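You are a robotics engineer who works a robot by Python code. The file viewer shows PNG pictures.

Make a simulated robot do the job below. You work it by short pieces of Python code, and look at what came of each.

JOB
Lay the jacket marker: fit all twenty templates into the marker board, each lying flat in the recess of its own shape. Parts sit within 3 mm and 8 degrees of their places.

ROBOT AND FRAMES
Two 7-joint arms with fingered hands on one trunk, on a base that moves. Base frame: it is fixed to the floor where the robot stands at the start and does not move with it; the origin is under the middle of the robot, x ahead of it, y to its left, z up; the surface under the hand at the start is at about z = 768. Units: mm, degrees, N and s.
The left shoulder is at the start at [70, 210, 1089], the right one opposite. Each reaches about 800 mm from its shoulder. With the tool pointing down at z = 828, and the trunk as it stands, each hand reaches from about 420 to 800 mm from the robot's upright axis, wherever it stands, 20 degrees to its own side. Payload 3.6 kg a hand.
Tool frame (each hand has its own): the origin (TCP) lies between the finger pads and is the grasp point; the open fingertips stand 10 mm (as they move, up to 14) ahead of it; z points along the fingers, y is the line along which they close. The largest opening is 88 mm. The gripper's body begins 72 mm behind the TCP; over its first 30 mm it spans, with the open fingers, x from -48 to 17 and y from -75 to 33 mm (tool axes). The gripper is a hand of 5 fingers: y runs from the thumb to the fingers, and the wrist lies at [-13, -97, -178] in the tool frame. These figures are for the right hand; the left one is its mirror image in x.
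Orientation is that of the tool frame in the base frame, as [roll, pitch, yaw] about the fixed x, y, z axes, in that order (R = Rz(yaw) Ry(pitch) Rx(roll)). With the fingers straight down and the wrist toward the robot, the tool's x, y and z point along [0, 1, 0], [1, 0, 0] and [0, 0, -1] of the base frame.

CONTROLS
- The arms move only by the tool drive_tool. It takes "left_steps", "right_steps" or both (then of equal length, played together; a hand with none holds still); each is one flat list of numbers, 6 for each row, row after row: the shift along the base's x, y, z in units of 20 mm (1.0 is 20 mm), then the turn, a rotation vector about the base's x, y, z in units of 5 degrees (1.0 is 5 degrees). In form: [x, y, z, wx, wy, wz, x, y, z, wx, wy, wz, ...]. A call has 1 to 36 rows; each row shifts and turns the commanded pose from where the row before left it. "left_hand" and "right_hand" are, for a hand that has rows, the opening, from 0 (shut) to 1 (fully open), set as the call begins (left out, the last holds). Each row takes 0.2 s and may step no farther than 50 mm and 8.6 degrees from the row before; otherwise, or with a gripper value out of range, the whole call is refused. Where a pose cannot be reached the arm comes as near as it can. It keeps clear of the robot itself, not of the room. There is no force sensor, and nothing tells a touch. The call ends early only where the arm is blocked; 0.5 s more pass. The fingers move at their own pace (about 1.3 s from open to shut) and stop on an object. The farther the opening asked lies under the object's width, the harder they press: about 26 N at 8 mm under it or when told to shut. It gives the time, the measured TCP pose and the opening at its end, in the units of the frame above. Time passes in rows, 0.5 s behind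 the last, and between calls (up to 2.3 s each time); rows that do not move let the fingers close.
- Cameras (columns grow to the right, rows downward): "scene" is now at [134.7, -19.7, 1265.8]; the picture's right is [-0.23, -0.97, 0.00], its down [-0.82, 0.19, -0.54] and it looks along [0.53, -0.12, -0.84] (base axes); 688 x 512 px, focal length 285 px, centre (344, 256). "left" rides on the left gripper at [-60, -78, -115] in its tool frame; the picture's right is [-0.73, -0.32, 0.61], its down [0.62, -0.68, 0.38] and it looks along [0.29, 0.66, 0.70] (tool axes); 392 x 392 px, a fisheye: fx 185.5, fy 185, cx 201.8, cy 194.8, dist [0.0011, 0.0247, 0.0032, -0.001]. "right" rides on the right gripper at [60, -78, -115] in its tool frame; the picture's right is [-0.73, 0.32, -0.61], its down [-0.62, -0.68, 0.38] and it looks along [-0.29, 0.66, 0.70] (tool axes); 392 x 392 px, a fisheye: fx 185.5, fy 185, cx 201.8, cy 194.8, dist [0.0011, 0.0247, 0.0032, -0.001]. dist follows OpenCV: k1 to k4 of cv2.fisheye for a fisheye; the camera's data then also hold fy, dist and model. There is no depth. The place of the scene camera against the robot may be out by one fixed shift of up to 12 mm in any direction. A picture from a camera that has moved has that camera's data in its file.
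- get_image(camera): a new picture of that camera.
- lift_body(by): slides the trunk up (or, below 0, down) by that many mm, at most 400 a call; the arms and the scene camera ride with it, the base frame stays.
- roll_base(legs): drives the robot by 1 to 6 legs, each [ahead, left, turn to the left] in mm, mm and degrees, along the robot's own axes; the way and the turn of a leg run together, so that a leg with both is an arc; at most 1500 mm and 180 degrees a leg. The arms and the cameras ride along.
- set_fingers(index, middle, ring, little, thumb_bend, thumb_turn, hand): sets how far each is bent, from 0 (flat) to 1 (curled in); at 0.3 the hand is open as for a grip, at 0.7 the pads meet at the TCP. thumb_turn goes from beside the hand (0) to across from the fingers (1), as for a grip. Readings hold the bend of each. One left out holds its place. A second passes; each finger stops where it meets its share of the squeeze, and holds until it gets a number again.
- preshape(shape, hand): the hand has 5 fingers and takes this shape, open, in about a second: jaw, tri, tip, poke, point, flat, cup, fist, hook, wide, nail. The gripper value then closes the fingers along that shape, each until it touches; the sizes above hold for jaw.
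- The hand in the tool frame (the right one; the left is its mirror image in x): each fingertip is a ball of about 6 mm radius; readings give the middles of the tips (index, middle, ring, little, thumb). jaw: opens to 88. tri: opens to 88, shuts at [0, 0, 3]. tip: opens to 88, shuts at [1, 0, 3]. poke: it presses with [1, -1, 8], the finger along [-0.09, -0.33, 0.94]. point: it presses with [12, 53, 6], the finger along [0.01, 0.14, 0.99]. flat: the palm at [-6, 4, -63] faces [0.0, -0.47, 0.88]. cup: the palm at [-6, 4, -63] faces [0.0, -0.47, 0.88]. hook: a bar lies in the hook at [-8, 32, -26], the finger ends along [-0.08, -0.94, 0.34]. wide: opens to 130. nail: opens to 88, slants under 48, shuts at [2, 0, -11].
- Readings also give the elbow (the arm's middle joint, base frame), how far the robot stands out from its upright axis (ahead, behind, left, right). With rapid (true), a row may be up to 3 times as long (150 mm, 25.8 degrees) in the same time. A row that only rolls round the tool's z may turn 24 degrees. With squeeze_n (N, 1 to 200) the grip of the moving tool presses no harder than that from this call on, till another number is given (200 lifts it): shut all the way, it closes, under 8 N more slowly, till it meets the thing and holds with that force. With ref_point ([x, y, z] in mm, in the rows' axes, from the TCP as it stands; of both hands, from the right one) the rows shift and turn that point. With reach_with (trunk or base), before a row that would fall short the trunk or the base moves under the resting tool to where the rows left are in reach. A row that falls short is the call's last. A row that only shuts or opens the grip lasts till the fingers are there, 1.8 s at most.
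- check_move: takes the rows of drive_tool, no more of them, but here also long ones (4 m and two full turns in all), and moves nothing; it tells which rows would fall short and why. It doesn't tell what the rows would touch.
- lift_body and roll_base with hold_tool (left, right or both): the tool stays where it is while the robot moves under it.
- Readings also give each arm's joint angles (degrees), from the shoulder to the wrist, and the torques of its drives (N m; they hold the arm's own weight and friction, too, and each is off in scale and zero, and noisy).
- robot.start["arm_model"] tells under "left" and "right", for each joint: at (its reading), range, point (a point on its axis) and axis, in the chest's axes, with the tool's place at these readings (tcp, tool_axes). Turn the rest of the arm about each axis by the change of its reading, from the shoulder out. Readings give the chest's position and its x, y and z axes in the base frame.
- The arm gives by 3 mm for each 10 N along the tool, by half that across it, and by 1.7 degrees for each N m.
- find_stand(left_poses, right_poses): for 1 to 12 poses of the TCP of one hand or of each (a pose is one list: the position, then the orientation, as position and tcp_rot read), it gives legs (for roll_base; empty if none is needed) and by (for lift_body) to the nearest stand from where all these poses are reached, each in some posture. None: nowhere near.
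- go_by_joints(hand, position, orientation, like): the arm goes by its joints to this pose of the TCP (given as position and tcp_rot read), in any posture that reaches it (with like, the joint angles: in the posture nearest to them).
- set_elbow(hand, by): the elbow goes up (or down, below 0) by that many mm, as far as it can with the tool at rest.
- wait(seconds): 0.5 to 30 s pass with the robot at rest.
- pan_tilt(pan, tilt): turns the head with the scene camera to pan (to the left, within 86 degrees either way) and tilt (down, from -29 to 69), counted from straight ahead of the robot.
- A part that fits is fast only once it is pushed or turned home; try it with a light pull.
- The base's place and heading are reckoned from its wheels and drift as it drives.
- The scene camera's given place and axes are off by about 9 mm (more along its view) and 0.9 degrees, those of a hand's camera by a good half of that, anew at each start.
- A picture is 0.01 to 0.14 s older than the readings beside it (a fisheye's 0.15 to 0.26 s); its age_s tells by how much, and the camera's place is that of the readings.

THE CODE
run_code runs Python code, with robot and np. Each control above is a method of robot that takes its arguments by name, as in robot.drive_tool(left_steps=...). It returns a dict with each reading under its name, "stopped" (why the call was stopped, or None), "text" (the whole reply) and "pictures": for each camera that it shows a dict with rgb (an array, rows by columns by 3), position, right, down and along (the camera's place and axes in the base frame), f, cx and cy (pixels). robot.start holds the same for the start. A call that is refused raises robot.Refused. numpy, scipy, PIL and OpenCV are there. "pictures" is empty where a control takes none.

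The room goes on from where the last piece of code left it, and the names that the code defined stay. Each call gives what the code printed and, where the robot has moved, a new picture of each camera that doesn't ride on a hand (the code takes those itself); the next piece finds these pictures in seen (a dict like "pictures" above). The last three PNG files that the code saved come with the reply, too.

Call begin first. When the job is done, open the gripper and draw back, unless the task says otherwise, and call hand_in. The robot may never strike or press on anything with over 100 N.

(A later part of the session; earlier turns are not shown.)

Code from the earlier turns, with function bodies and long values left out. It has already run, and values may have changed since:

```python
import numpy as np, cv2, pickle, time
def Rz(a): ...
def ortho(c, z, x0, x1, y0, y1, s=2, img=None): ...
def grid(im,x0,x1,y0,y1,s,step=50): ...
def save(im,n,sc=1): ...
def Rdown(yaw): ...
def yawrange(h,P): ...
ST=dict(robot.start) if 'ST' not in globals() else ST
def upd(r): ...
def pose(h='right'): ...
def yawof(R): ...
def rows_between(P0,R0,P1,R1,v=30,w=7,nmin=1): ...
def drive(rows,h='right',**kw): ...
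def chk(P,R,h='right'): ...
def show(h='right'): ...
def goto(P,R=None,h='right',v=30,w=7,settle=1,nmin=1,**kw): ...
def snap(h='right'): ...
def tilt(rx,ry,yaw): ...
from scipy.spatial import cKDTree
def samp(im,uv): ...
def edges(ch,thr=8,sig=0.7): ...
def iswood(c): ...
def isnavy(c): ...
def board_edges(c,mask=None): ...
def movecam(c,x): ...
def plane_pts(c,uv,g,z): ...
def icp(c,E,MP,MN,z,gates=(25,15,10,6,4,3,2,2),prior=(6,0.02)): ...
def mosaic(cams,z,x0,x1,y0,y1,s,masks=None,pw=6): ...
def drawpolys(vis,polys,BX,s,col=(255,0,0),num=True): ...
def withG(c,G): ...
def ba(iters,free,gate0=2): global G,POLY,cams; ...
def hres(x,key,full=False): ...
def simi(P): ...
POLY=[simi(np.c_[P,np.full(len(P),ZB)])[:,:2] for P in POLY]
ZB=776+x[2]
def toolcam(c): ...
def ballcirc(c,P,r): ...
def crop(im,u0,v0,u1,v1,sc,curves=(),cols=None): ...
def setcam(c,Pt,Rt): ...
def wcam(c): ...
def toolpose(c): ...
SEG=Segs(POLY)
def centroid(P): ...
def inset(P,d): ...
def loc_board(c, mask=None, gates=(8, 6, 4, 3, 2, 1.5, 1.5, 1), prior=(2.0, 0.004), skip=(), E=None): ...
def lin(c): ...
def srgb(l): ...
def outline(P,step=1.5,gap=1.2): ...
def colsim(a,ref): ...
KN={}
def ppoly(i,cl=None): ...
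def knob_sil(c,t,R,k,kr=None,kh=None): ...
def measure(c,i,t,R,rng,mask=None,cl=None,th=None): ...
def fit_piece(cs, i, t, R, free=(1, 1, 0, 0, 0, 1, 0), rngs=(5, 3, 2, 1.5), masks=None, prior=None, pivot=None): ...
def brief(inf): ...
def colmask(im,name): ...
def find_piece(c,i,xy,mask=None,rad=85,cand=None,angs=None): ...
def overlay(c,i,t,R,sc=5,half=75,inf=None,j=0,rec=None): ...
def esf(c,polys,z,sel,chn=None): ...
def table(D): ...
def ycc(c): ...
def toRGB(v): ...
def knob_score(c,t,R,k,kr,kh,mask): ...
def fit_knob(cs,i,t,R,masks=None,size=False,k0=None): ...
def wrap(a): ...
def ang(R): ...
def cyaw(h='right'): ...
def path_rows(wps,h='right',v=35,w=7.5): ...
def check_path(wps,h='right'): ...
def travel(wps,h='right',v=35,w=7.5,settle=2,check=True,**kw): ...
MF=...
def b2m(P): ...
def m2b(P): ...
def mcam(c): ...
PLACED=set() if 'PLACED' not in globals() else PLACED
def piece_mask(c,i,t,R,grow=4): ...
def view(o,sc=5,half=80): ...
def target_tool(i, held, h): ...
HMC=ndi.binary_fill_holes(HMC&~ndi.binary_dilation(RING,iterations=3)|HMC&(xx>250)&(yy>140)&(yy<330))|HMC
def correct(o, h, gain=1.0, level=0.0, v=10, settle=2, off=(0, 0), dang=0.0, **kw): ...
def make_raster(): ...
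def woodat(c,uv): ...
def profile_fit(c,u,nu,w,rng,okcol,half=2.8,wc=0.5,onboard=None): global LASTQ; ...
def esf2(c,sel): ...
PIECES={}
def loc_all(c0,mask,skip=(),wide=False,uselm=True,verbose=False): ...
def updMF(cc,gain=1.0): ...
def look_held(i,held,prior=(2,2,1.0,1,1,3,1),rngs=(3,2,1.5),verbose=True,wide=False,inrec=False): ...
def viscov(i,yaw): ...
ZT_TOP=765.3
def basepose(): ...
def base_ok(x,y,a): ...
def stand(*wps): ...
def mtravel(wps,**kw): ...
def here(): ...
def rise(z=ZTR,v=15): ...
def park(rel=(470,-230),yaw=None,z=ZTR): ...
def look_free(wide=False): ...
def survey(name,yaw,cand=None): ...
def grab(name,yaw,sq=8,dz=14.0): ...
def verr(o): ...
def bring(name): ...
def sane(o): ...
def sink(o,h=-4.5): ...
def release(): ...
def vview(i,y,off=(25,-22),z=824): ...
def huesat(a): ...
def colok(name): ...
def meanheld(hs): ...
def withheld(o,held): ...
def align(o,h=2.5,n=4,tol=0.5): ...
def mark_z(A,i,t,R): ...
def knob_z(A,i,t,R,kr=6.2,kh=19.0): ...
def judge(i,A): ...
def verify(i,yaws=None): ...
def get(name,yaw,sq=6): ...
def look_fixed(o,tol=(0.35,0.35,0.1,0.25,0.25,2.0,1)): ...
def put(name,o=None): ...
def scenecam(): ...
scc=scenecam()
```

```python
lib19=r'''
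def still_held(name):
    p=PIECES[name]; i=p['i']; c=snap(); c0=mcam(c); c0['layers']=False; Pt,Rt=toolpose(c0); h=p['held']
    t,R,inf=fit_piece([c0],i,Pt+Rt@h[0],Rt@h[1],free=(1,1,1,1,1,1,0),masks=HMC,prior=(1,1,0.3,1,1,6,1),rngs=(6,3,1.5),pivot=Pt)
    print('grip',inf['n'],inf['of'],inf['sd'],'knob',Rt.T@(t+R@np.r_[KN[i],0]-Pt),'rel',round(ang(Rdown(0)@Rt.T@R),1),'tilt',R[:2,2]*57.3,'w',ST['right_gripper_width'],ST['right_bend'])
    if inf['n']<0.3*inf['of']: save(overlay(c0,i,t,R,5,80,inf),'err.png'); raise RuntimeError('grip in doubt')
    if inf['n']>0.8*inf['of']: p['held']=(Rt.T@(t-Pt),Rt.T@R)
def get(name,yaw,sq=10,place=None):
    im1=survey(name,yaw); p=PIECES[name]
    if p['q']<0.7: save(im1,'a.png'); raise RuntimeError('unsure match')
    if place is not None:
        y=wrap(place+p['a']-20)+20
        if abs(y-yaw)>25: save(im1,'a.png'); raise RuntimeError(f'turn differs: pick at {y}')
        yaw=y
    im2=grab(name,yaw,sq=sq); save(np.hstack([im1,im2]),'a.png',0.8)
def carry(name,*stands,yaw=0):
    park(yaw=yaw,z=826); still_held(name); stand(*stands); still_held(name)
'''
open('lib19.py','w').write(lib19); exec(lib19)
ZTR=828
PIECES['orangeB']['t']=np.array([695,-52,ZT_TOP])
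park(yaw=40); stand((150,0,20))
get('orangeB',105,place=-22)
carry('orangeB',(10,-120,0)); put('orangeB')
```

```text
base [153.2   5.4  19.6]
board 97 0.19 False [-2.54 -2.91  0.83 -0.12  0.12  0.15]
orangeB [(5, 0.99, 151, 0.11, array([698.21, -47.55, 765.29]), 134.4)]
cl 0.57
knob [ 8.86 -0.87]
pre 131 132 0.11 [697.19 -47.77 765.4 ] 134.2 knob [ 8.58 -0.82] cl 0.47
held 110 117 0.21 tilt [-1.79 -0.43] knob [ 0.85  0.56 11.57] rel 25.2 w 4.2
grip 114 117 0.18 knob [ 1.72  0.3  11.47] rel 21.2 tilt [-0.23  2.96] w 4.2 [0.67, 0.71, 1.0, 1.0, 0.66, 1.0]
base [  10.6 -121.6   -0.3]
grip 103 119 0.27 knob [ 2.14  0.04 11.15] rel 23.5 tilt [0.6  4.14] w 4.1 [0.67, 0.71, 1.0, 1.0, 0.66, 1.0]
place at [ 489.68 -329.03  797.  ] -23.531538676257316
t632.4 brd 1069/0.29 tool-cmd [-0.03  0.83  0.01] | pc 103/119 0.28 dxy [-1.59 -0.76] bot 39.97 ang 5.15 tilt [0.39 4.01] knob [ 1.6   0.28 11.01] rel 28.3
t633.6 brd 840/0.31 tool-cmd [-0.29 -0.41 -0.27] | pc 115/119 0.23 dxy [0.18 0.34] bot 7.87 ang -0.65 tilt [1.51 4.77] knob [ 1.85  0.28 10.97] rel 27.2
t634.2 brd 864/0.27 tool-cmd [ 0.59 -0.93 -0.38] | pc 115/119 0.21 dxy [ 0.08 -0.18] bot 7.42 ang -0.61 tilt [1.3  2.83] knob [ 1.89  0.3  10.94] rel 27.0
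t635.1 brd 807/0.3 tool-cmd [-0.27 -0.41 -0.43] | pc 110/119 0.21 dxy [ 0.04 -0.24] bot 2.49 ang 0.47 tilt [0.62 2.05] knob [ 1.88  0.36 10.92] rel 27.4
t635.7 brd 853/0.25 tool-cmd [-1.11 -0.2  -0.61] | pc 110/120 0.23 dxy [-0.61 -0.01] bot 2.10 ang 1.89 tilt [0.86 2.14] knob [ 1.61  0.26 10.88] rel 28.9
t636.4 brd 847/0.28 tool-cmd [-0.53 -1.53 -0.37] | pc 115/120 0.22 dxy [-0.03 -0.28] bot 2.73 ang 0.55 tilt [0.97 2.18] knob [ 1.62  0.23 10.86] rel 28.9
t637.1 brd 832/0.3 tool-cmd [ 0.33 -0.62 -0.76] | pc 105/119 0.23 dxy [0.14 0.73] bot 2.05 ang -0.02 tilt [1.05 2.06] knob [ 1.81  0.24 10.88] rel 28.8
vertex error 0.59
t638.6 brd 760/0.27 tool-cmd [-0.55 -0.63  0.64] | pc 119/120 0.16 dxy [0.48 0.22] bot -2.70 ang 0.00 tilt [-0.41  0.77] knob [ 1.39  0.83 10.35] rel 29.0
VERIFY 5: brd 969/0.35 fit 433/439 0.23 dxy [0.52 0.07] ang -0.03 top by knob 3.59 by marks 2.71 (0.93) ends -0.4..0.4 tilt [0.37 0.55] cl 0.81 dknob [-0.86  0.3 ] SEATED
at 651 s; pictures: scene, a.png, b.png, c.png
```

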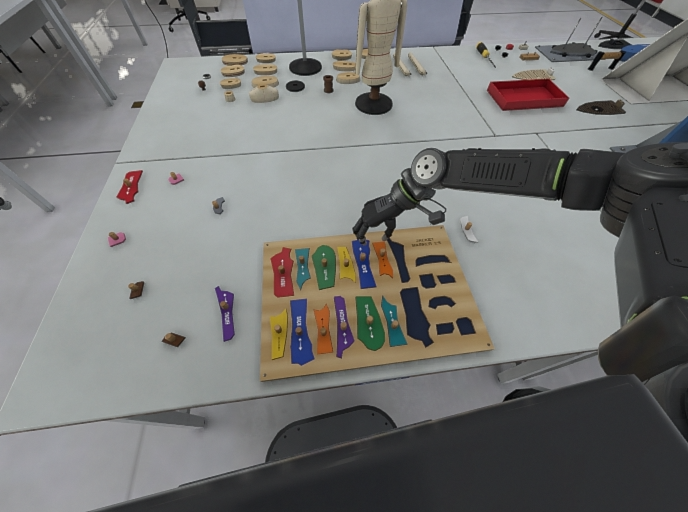

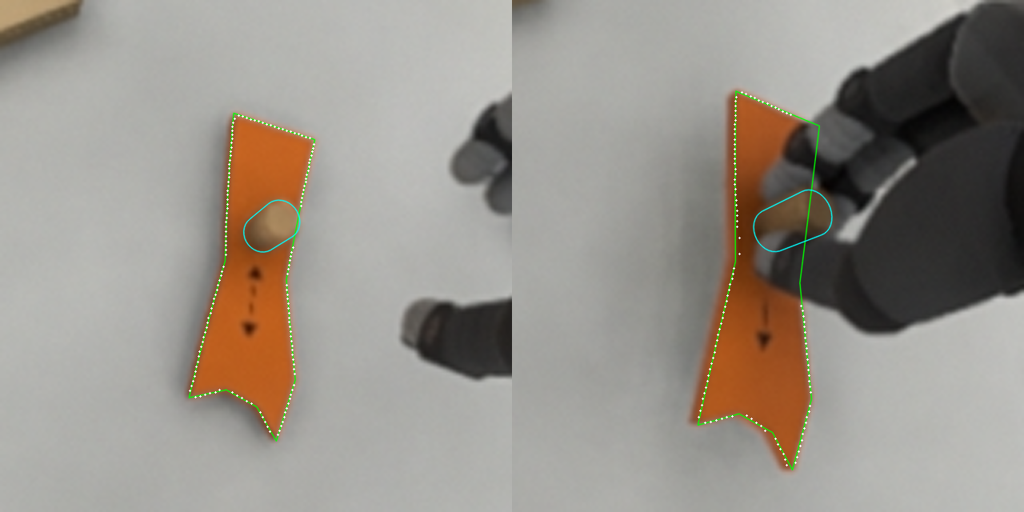

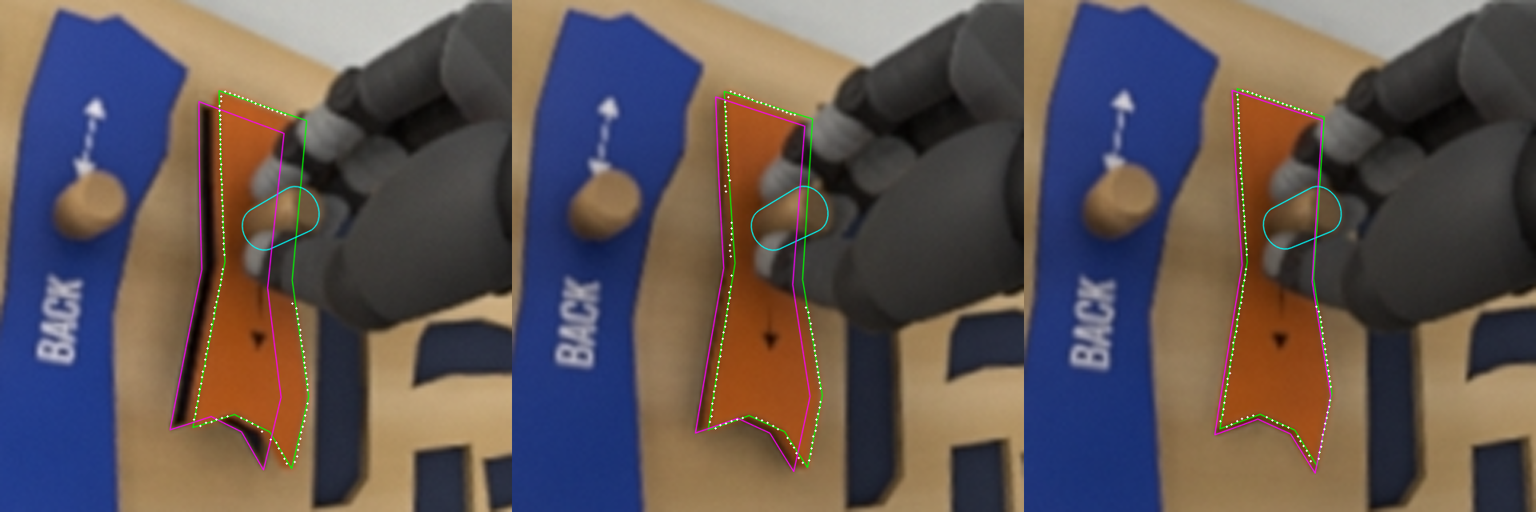

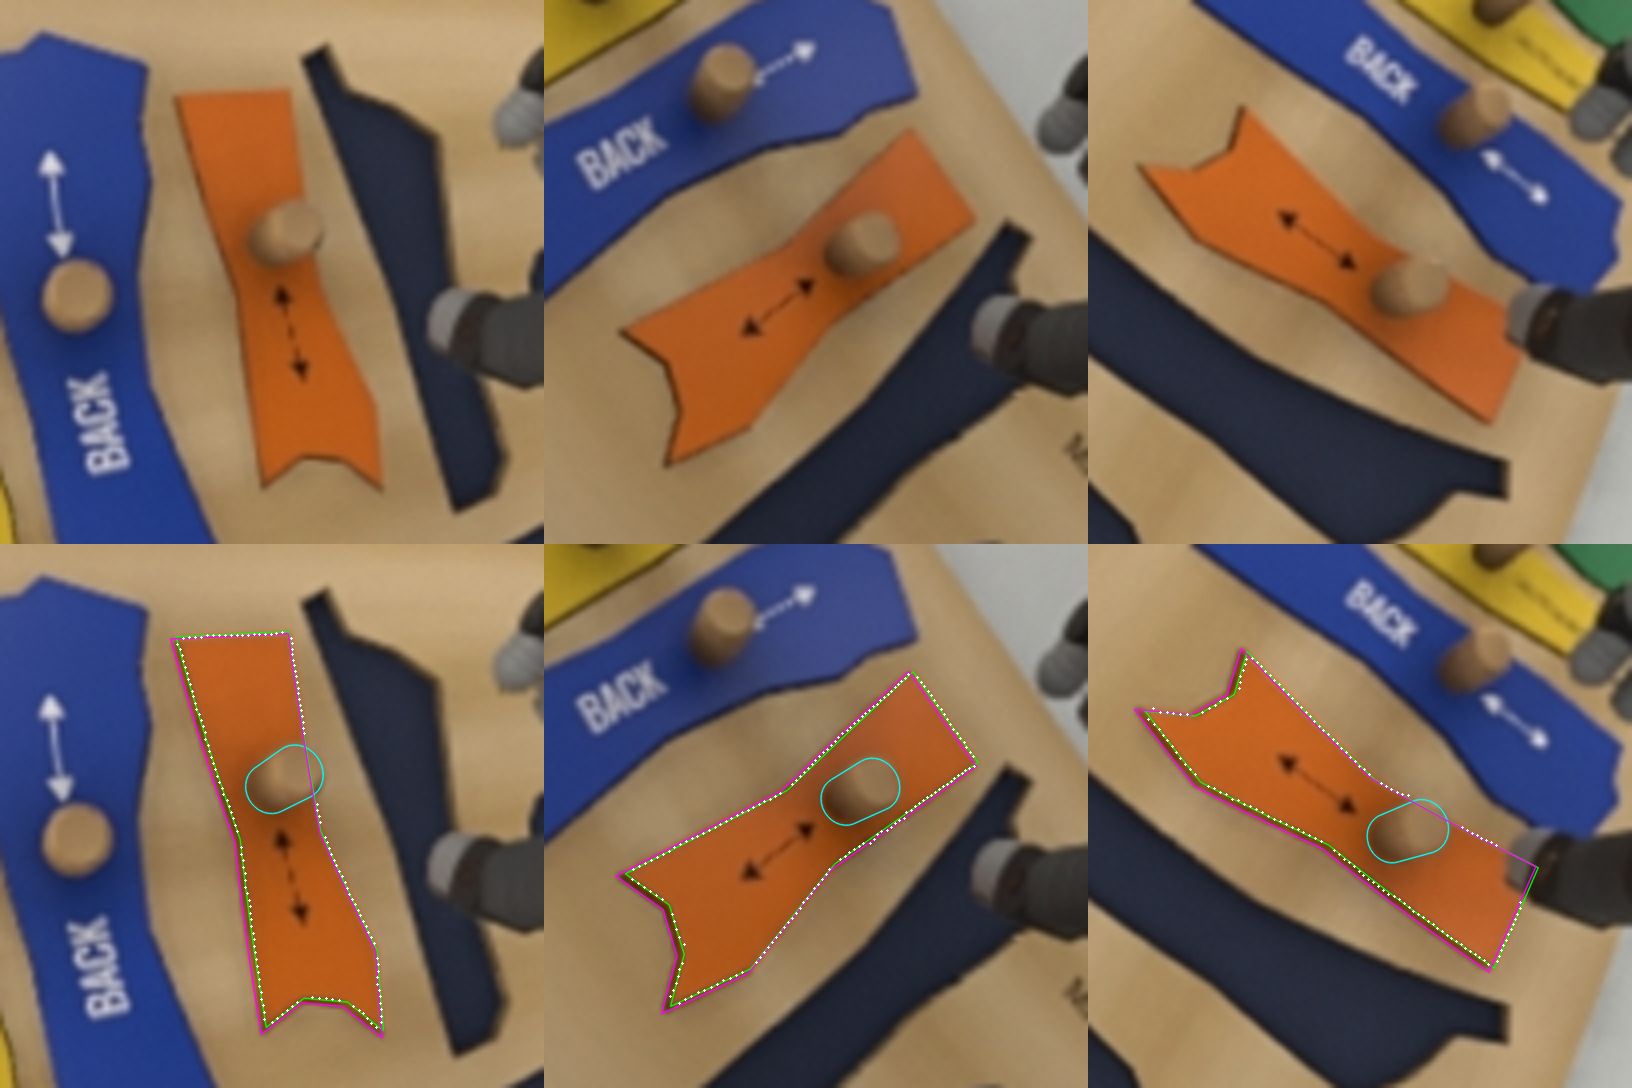

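```python
park(yaw=60); stand((-20,-60),(-20,230))
get('purpleB',112,place=102,sq=9)
carry('purpleB',(10,-180,0),yaw=90); put('purpleB')
```

```text
base [-20.6 238.   -0.9]
board 97 0.4 False [-0.76 -3.32  0.28 -0.14 -0.01 -0.21]
purpleB [(6, 0.95, 184, 0.14, array([429.23,  48.42, 765.51]), 10.5)]
cl 0.4
knob [ 7.35 -1.61]
pre 129 129 0.09 [429.64  46.66 765.45] 9.8 knob [ 7.23 -1.54] cl 0.5
held 127 130 0.18 tilt [0.49 1.77] knob [ 1.13  1.77 11.5 ] rel -105.2 w 6.2
grip 134 136 0.12 knob [ 1.26  1.52 11.35] rel -108.0 tilt [ 0.01 -0.36] w 5.5 [0.66, 0.7, 1.0, 1.0, 0.68, 1.0]
base [  12.8 -188.    -0.8]
grip 100 130 0.23 knob [ 1.13  1.26 11.2 ] rel -103.7 tilt [ 0.45 -1.43] w 4.4 [0.66, 0.69, 1.0, 1.0, 0.68, 1.0]
place at [ 482.44 -368.44  797.42] 107.9619083958331
t673.5 brd 1136/0.23 tool-cmd [-0.33  0.94 -0.77] | pc 114/132 0.24 dxy [-0.41  3.23] bot 38.79 ang 3.44 tilt [-0.34 -0.16] knob [ 1.87  1.45 11.31] rel -104.4
t674.7 brd 951/0.15 tool-cmd [-0.44  1.26 -0.07] | pc 124/138 0.24 dxy [-0.86  0.82] bot 8.22 ang -2.80 tilt [-0.3  -0.33] knob [ 2.19  1.08 11.34] rel -107.5
t675.3 brd 1298/0.23 tool-cmd [-0.71  0.28 -0.78] | pc 128/138 0.21 dxy [-0.31  0.21] bot 6.64 ang -0.62 tilt [-0.32 -1.07] knob [ 2.11  1.16 11.36] rel -107.3
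t676.0 brd 1290/0.23 tool-cmd [-0.93  0.44 -0.39] | pc 109/137 0.27 dxy [ 0.22 -0.72] bot 2.95 ang -0.50 tilt [-0.3  -0.66] knob [ 2.05  1.15 11.36] rel -108.0
t676.7 brd 1311/0.23 tool-cmd [-0.9   0.01 -0.89] | pc 126/138 0.31 dxy [ 0.34 -0.13] bot 1.80 ang 0.27 tilt [-0.37 -0.43] knob [ 2.07  1.46 11.38] rel -107.7
vertex error 0.55
t678.1 brd 1290/0.23 tool-cmd [-0.06  0.17  0.34] | pc 133/135 0.19 dxy [0.34 0.21] bot -2.57 ang -0.96 tilt [-0.75  0.5 ] knob [ 1.95  1.92 10.81] rel -108.9
VERIFY 6: brd 858/0.25 fit 470/494 0.23 dxy [-0.1  -0.74] ang -0.09 top by knob 2.88 by marks 2.46 (0.94) ends -0.8..0.8 tilt [0.67 0.08] cl 0.92 dknob [-0.33 -0.21] SEATED
at 690 s; pictures: scene, a.png, b.png, c.png
```

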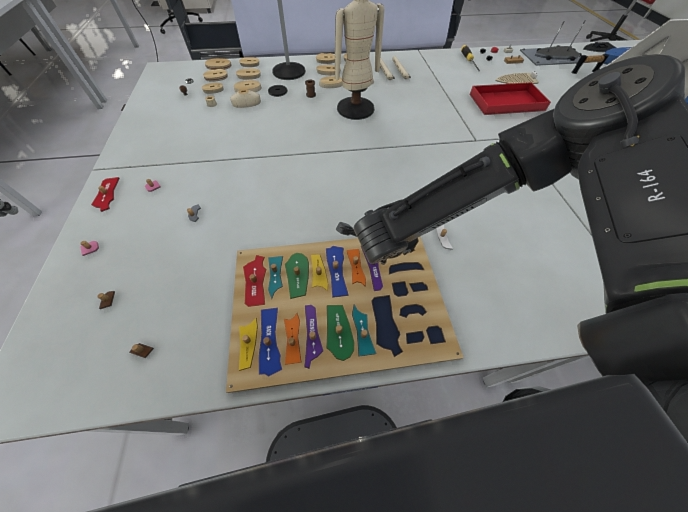

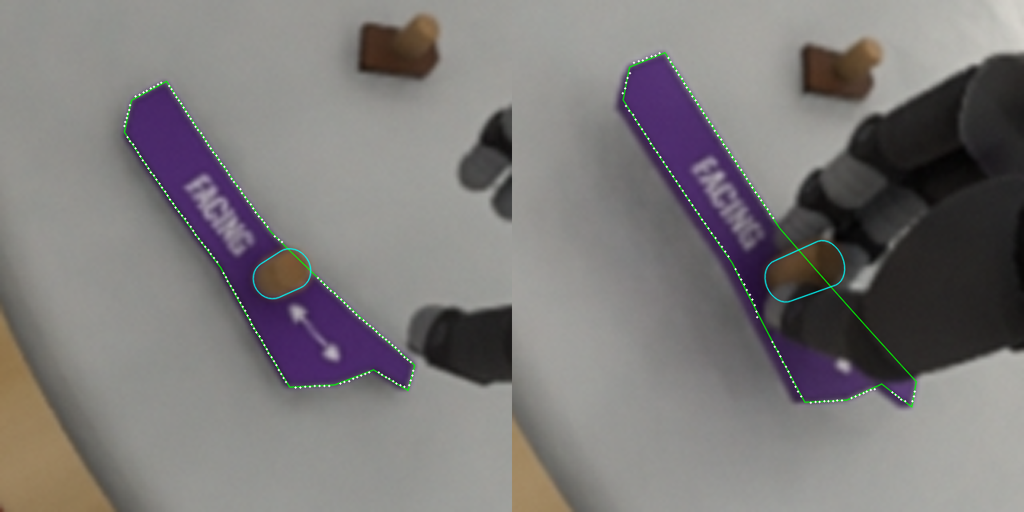

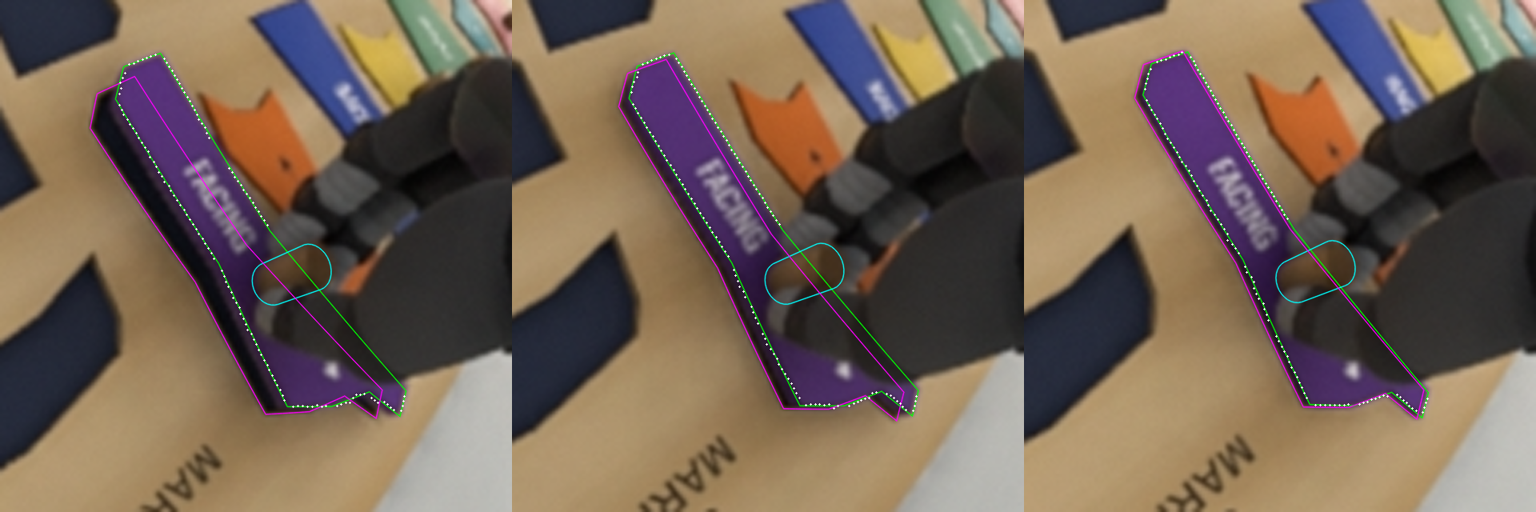

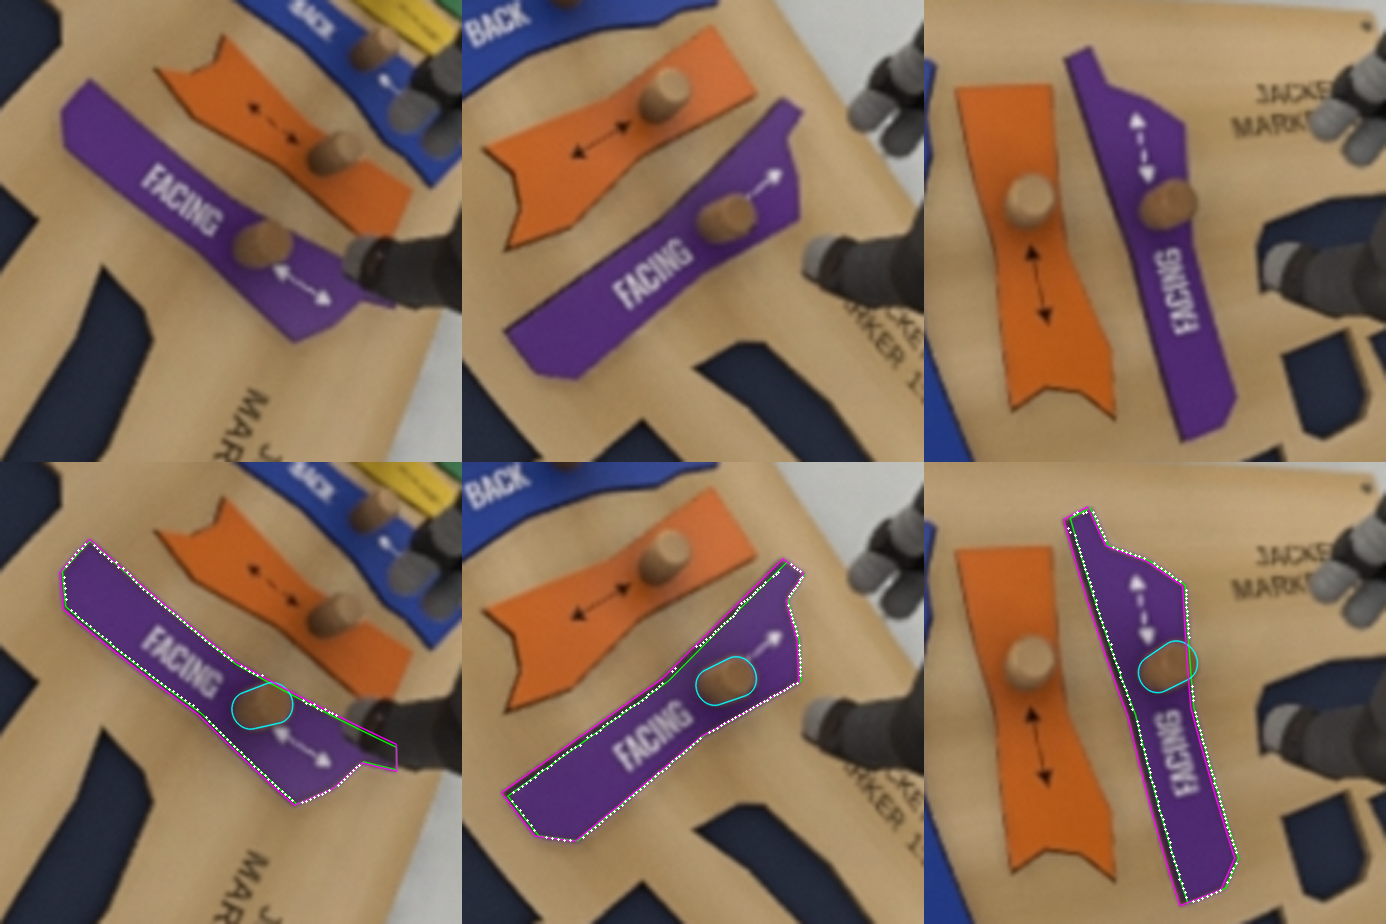

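```python
park(yaw=0,z=850); stand((-50,0),(-50,480))
ims=[]
for pan,tl in((85,35),(40,40)):
    r=upd(robot.pan_tilt(pan=pan,tilt=tl)); ims.append(snap('scene'))
upd(robot.pan_tilt(pan=-13,tilt=57))
save(np.hstack([c['rgb'] for c in ims]),'a.png')
save(np.hstack([grid(ortho(mcam(c),0,-1000,2200,0,2600,0.3),-1000,2200,0,2600,0.3,400) for c in ims]),'b.png')
```

```text
base [-57.1 494.6  -0.1]
at 704 s; pictures: scene, a.png, b.png
```

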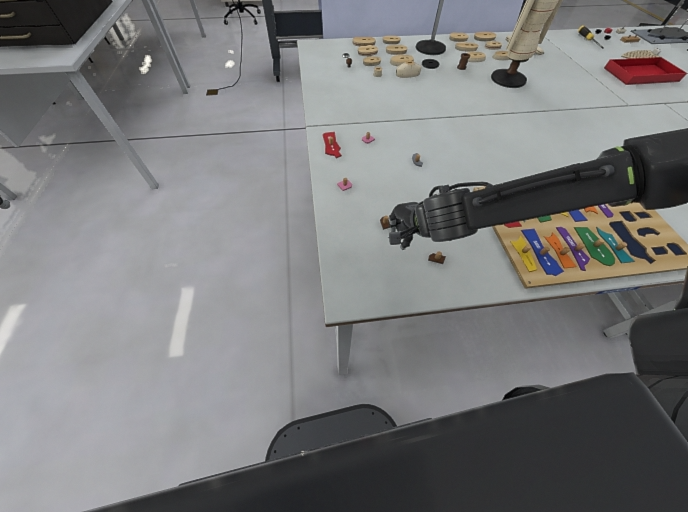

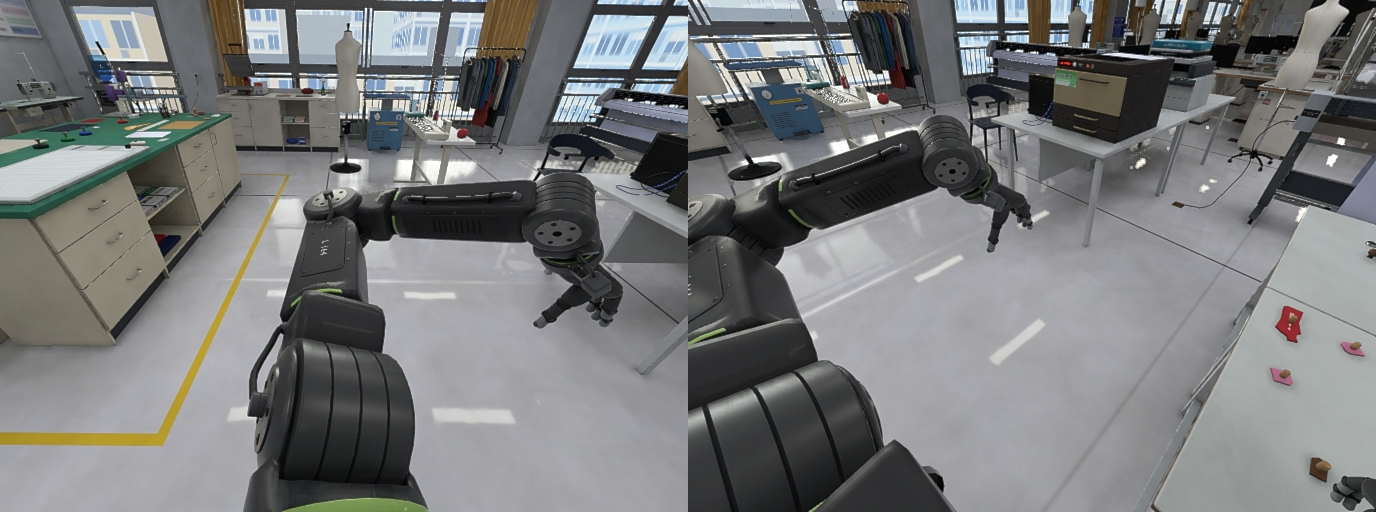

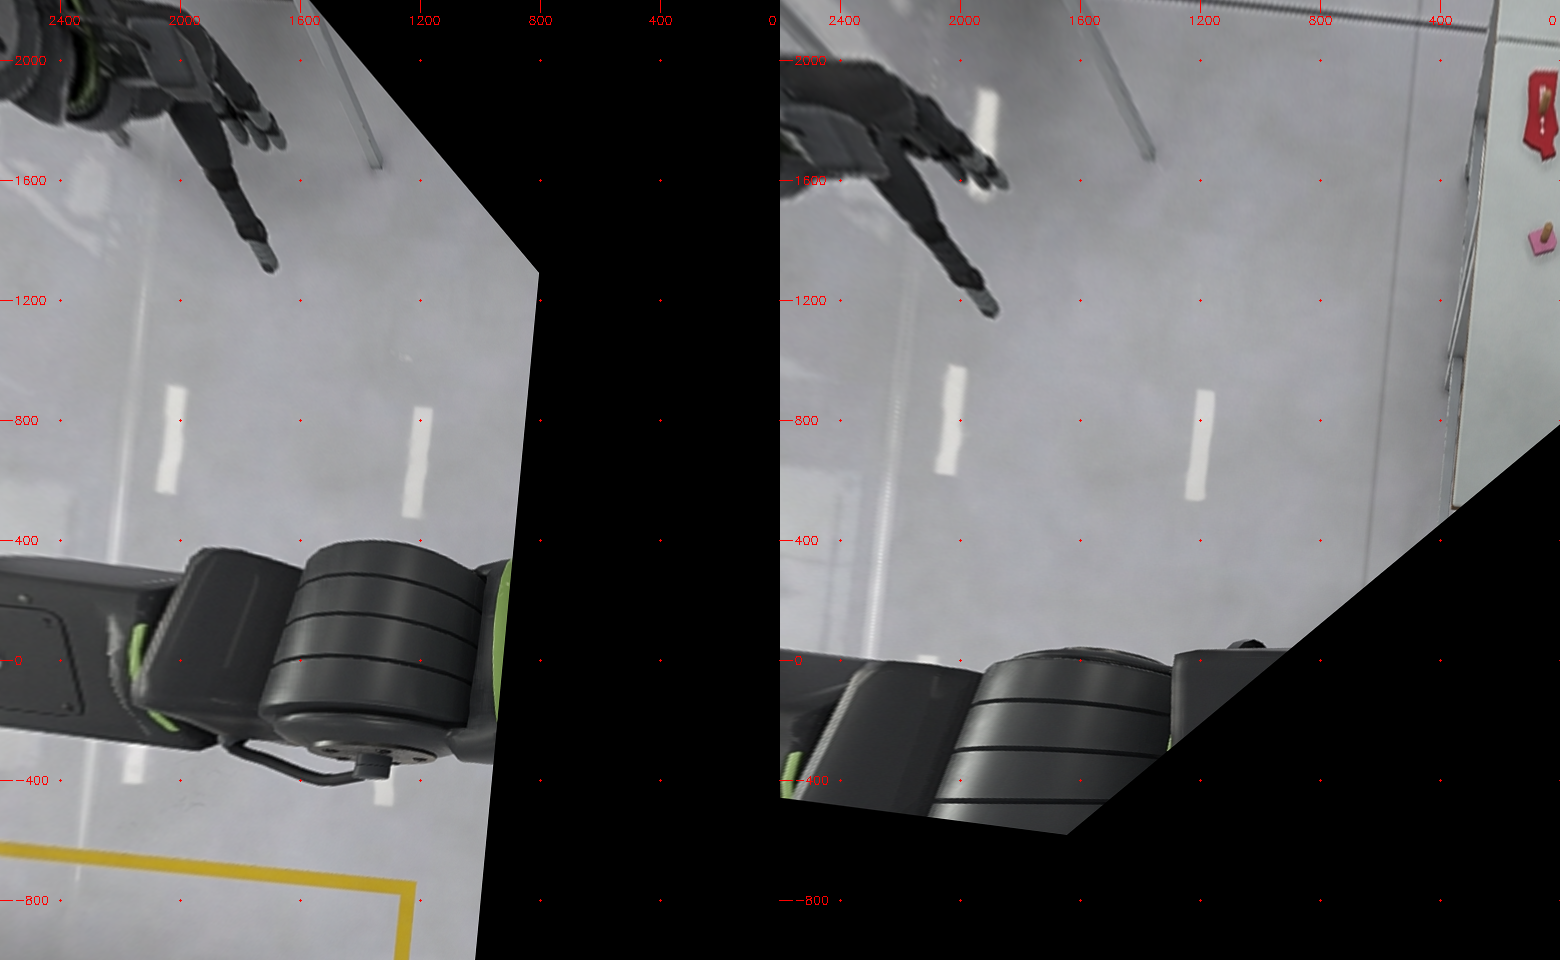

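```python
for i in (15,19,16,18,14,17):
    P=POLY[i]; d=np.roll(P,-1,0)-P; L=np.linalg.norm(d,axis=1); A_=wrap(np.degrees(np.arctan2(d[:,1],d[:,0]))+5.0); j=int(np.argmax(L))
    print(i,np.roll(L,-j).round(1),np.roll(A_,-j).round(0))
stand((-50,790),(560,790,-45))
scc=mcam(snap('scene')); scc=movecam(scc,np.r_[Rz(-45)@[-4.7,-3.8,5.8],Rz(-45)@np.radians([-.74,-.14,.56])])
save(grid(ortho(scc,765,250,1000,-300,500,1.4),250,1000,-300,500,1.4),'b.png')
print(find_piece(scc,13,(883,313)))
```

```text
15 [33.3 30.2 10.4 20.5 10.4 30.1] [  90.  178. -135.  -90.  -45.    2.]
19 [33.1 30.2 10.1 20.8 10.6 29.9] [ -90.   -2.   44.   89.  135. -178.]
16 [37.2 13.9 12.6 33.2 23.7] [ -90.   -0.   41.   90. -170.]
18 [37.2 23.7 33.1 12.3 14.2] [ 90. 169. -90. -42.  -1.]
14 [44.1 23.1 17.9 10.4 34.5 34.5  9.9 18.7 23.6] [ -90. -103.   12.   39.   83.   96.  139.  167.  -77.]
17 [24.3 14.8 17.  15.7 10.1 21.4 10.1 15.7 17.2 14.7] [  90.  115.  158. -118.  -46.  -90. -135.  -62.   21.   65.]
base [568.4 790.9 -43.6]
[(13, 2409.0, 3, 889, 332, np.float32(0.44902143))]
at 712 s; pictures: scene, b.png
```

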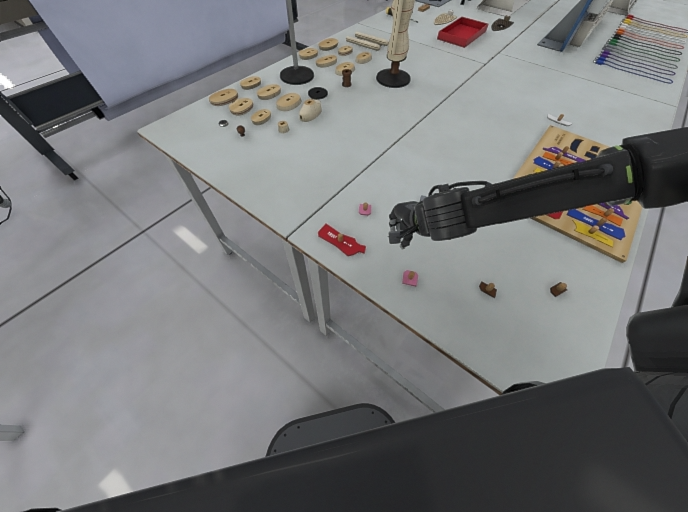

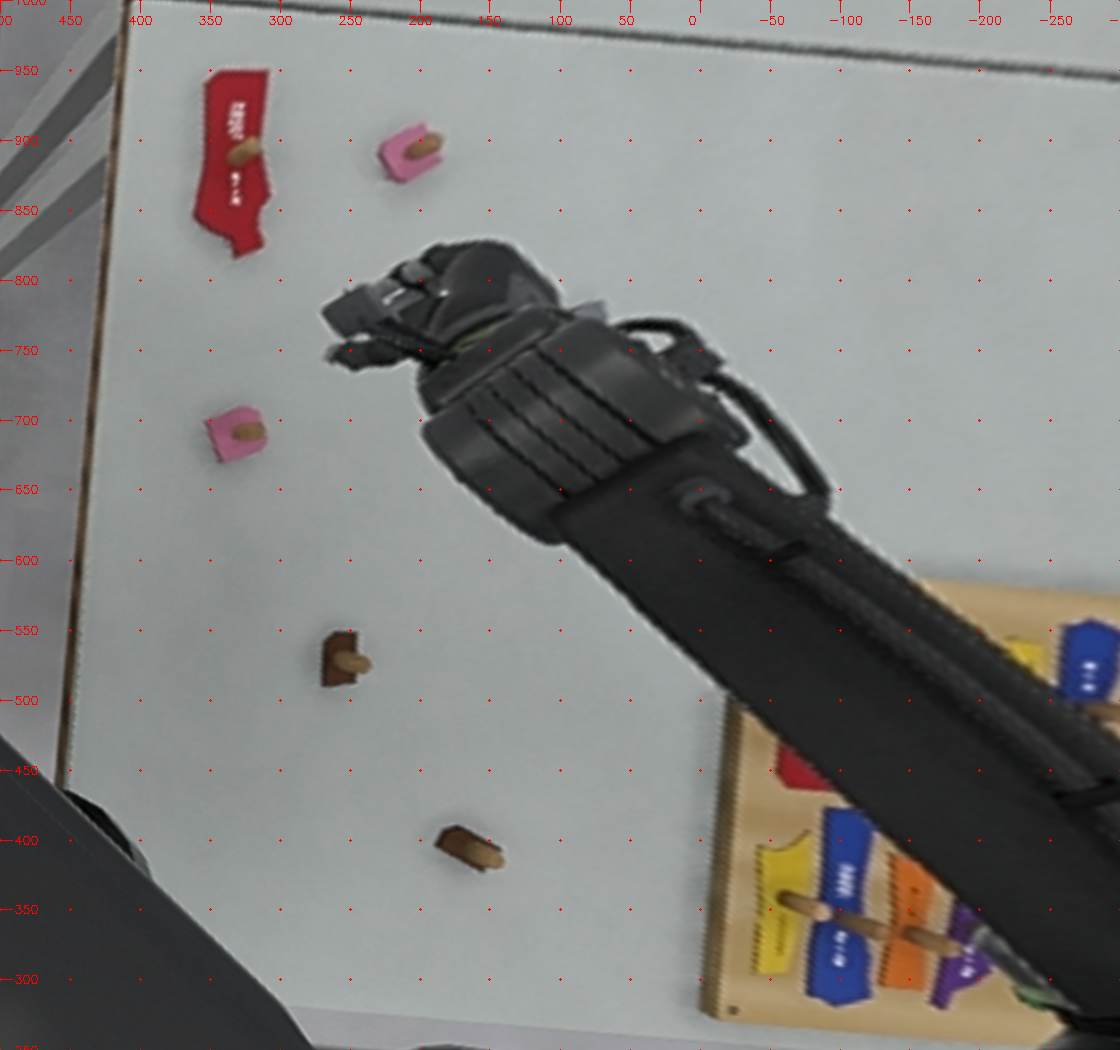

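```python
MF['t']+=np.array([-4,-19,0])
lib20=r'''
def setdown(name,xy,yaw):
    p=PIECES[name]; i=p['i']; rise(815); mtravel([([xy[0],xy[1],815],yaw)],v=25); still_held(name)
    h=p['held']; off=Rdown(yaw)@h[0]
    mtravel([([xy[0],xy[1],ZT_TOP-off[2]+6],yaw)],v=8,settle=0,check=False)
    mtravel([([xy[0],xy[1],ZT_TOP-off[2]-0.8],yaw)],v=2.5,check=False)
    release(); p['t']=np.r_[np.array(xy)+off[:2],ZT_TOP]; p['a']=ang(Rdown(yaw)@h[1]); print(name,'set down',p['t'],p['a'])
'''
open('lib20.py','w').write(lib20); exec(lib20)
get('redA',-25,sq=9)
setdown('redA',(620,180),-35)
```

```text
board 0 9 False [0. 0. 0. 0. 0. 0.]
redA [(13, 1.0, 203, 0.11, array([881.44, 315.88, 765.42]), 5.2)]
cl 0.48
knob [ 0.47 -0.1 ]
pre 170 170 0.12 [881.31 315.84 765.14] 5.2 knob [ 0.05 -0.08] cl 0.61
held 133 146 0.25 tilt [-0.43 -1.4 ] knob [-3.21  2.34 11.55] rel 27.4 w 3.9
grip 144 146 0.18 knob [-3.09  2.08 11.26] rel 30.4 tilt [ 0.02 -1.42] w 4.3 [0.7, 0.66, 1.0, 1.0, 0.68, 1.0]
redA set down [619.68 176.39 765.3 ] -4.645342625394562
at 733 s; pictures: scene, a.png
```

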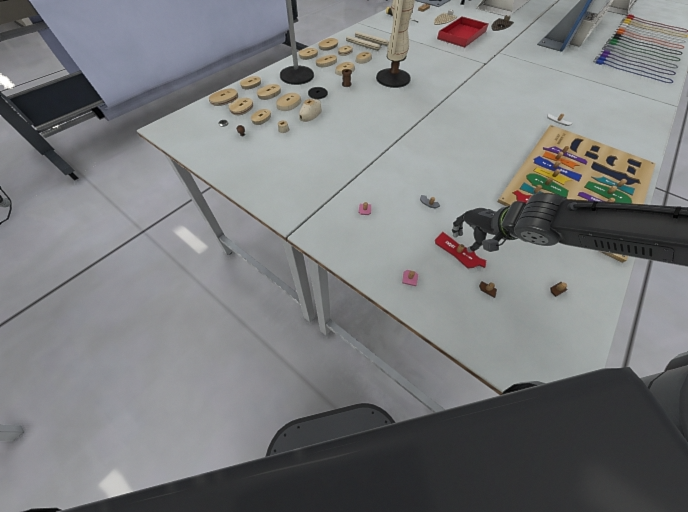

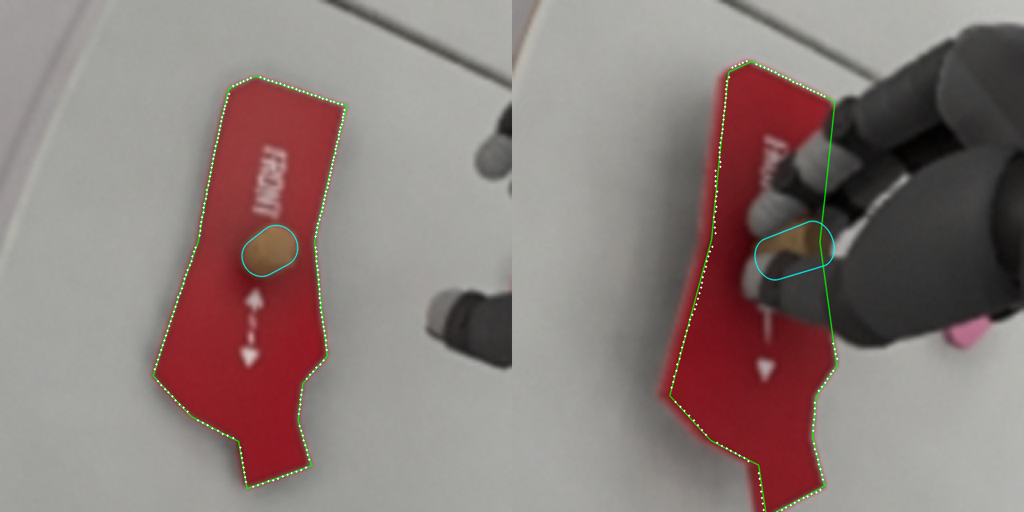

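```python
PIECES['pinkA']['cand']=[15]; PIECES['pinkB']['cand']=[19]
get('pinkA',-50,sq=9)
setdown('pinkA',(590,300),0)
```

```text
board 0 9 False [0. 0. 0. 0. 0. 0.]
pinkA [(15, 1.0, 77, 0.16, array([884.26, 189.07, 765.32]), -56.7)]
cl 0.27
knob [-0.1  -0.16]
pre 51 51 0.16 [884.   189.9  765.31] -57.3 knob [-0.13 -0.08] cl 0.28
held 30 37 0.23 tilt [ 0.3  -0.47] knob [ 2.59  1.21 12.05] rel -3.6 w 3.0
grip 38 38 0.19 knob [ 2.69  0.78 12.14] rel -4.5 tilt [0.93 0.37] w 2.5 [0.66, 0.71, 1.0, 1.0, 0.67, 1.0]
pinkA set down [590.91 302.8  765.3 ] -4.49309206905939
at 756 s; pictures: scene, a.png
```

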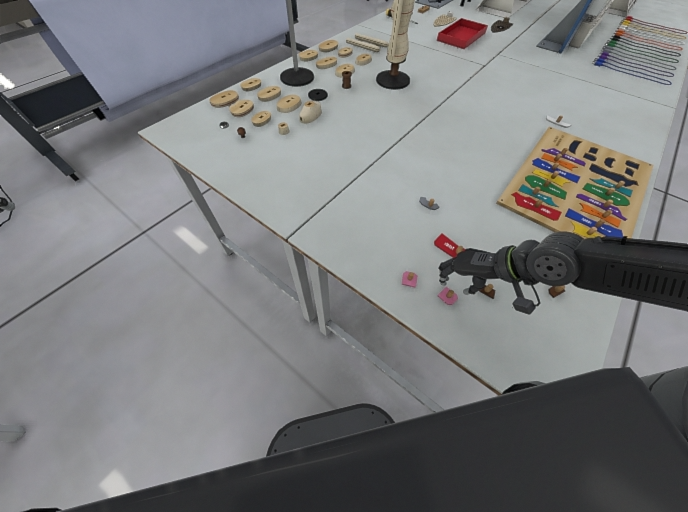

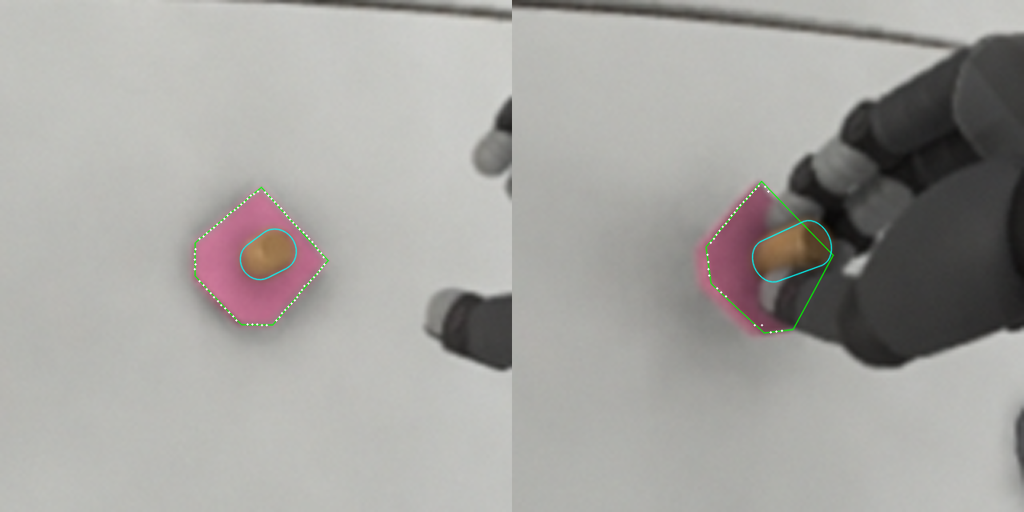

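```python
park(yaw=0,z=850); stand((560,790,0),(-60,790),(-60,100))
def scenefix():
    sc=snap('scene'); a=basepose()[2]; c0=movecam(mcam(sc),np.r_[Rz(a)@[-4.7,-3.8,5.8],Rz(a)@np.radians([-.74,-.14,.56])])
    # planar search, then refine
    uv,g=board_edges(c0); p,n,s=plane_pts(c0,uv,g,ZB); k=(np.abs(p-[400,-260])<[220,290]).all(1); p,n=p[k],n[k]
    m=~np.isin(SEG.pid[SEG.ids],list(PLACED)); tr=cKDTree(np.c_[SEG.pts[m],SEG.N[SEG.ids][m]*6]); best=(0,)
    for dx in range(-40,41,3):
        for dy in range(-40,41,3):
            v=(tr.query(np.c_[p+[dx,dy],n*6],distance_upper_bound=4)[0]<4).sum()
            if v>best[0]: best=(v,dx,dy)
    print('scene shift',best); MF['t']+=np.array([best[1],best[2],0.])
    return movecam(c0,np.array([best[1],best[2],0,0,0,0.]))
scc=scenefix(); print(basepose())
save(drawpolys(grid(ortho(scc,770,180,900,-650,450,1.4),180,900,-650,450,1.4),POLY,(180,900,-650,450),1.4,num=False),'a.png')
```

```text
base [-60.7  89.2  -0.5]
scene shift (np.int64(316), -4, 5)
(np.float64(-64.67342712506223), np.float64(94.18301032774765), -0.5409341955526248)
at 770 s; pictures: scene, a.png
```

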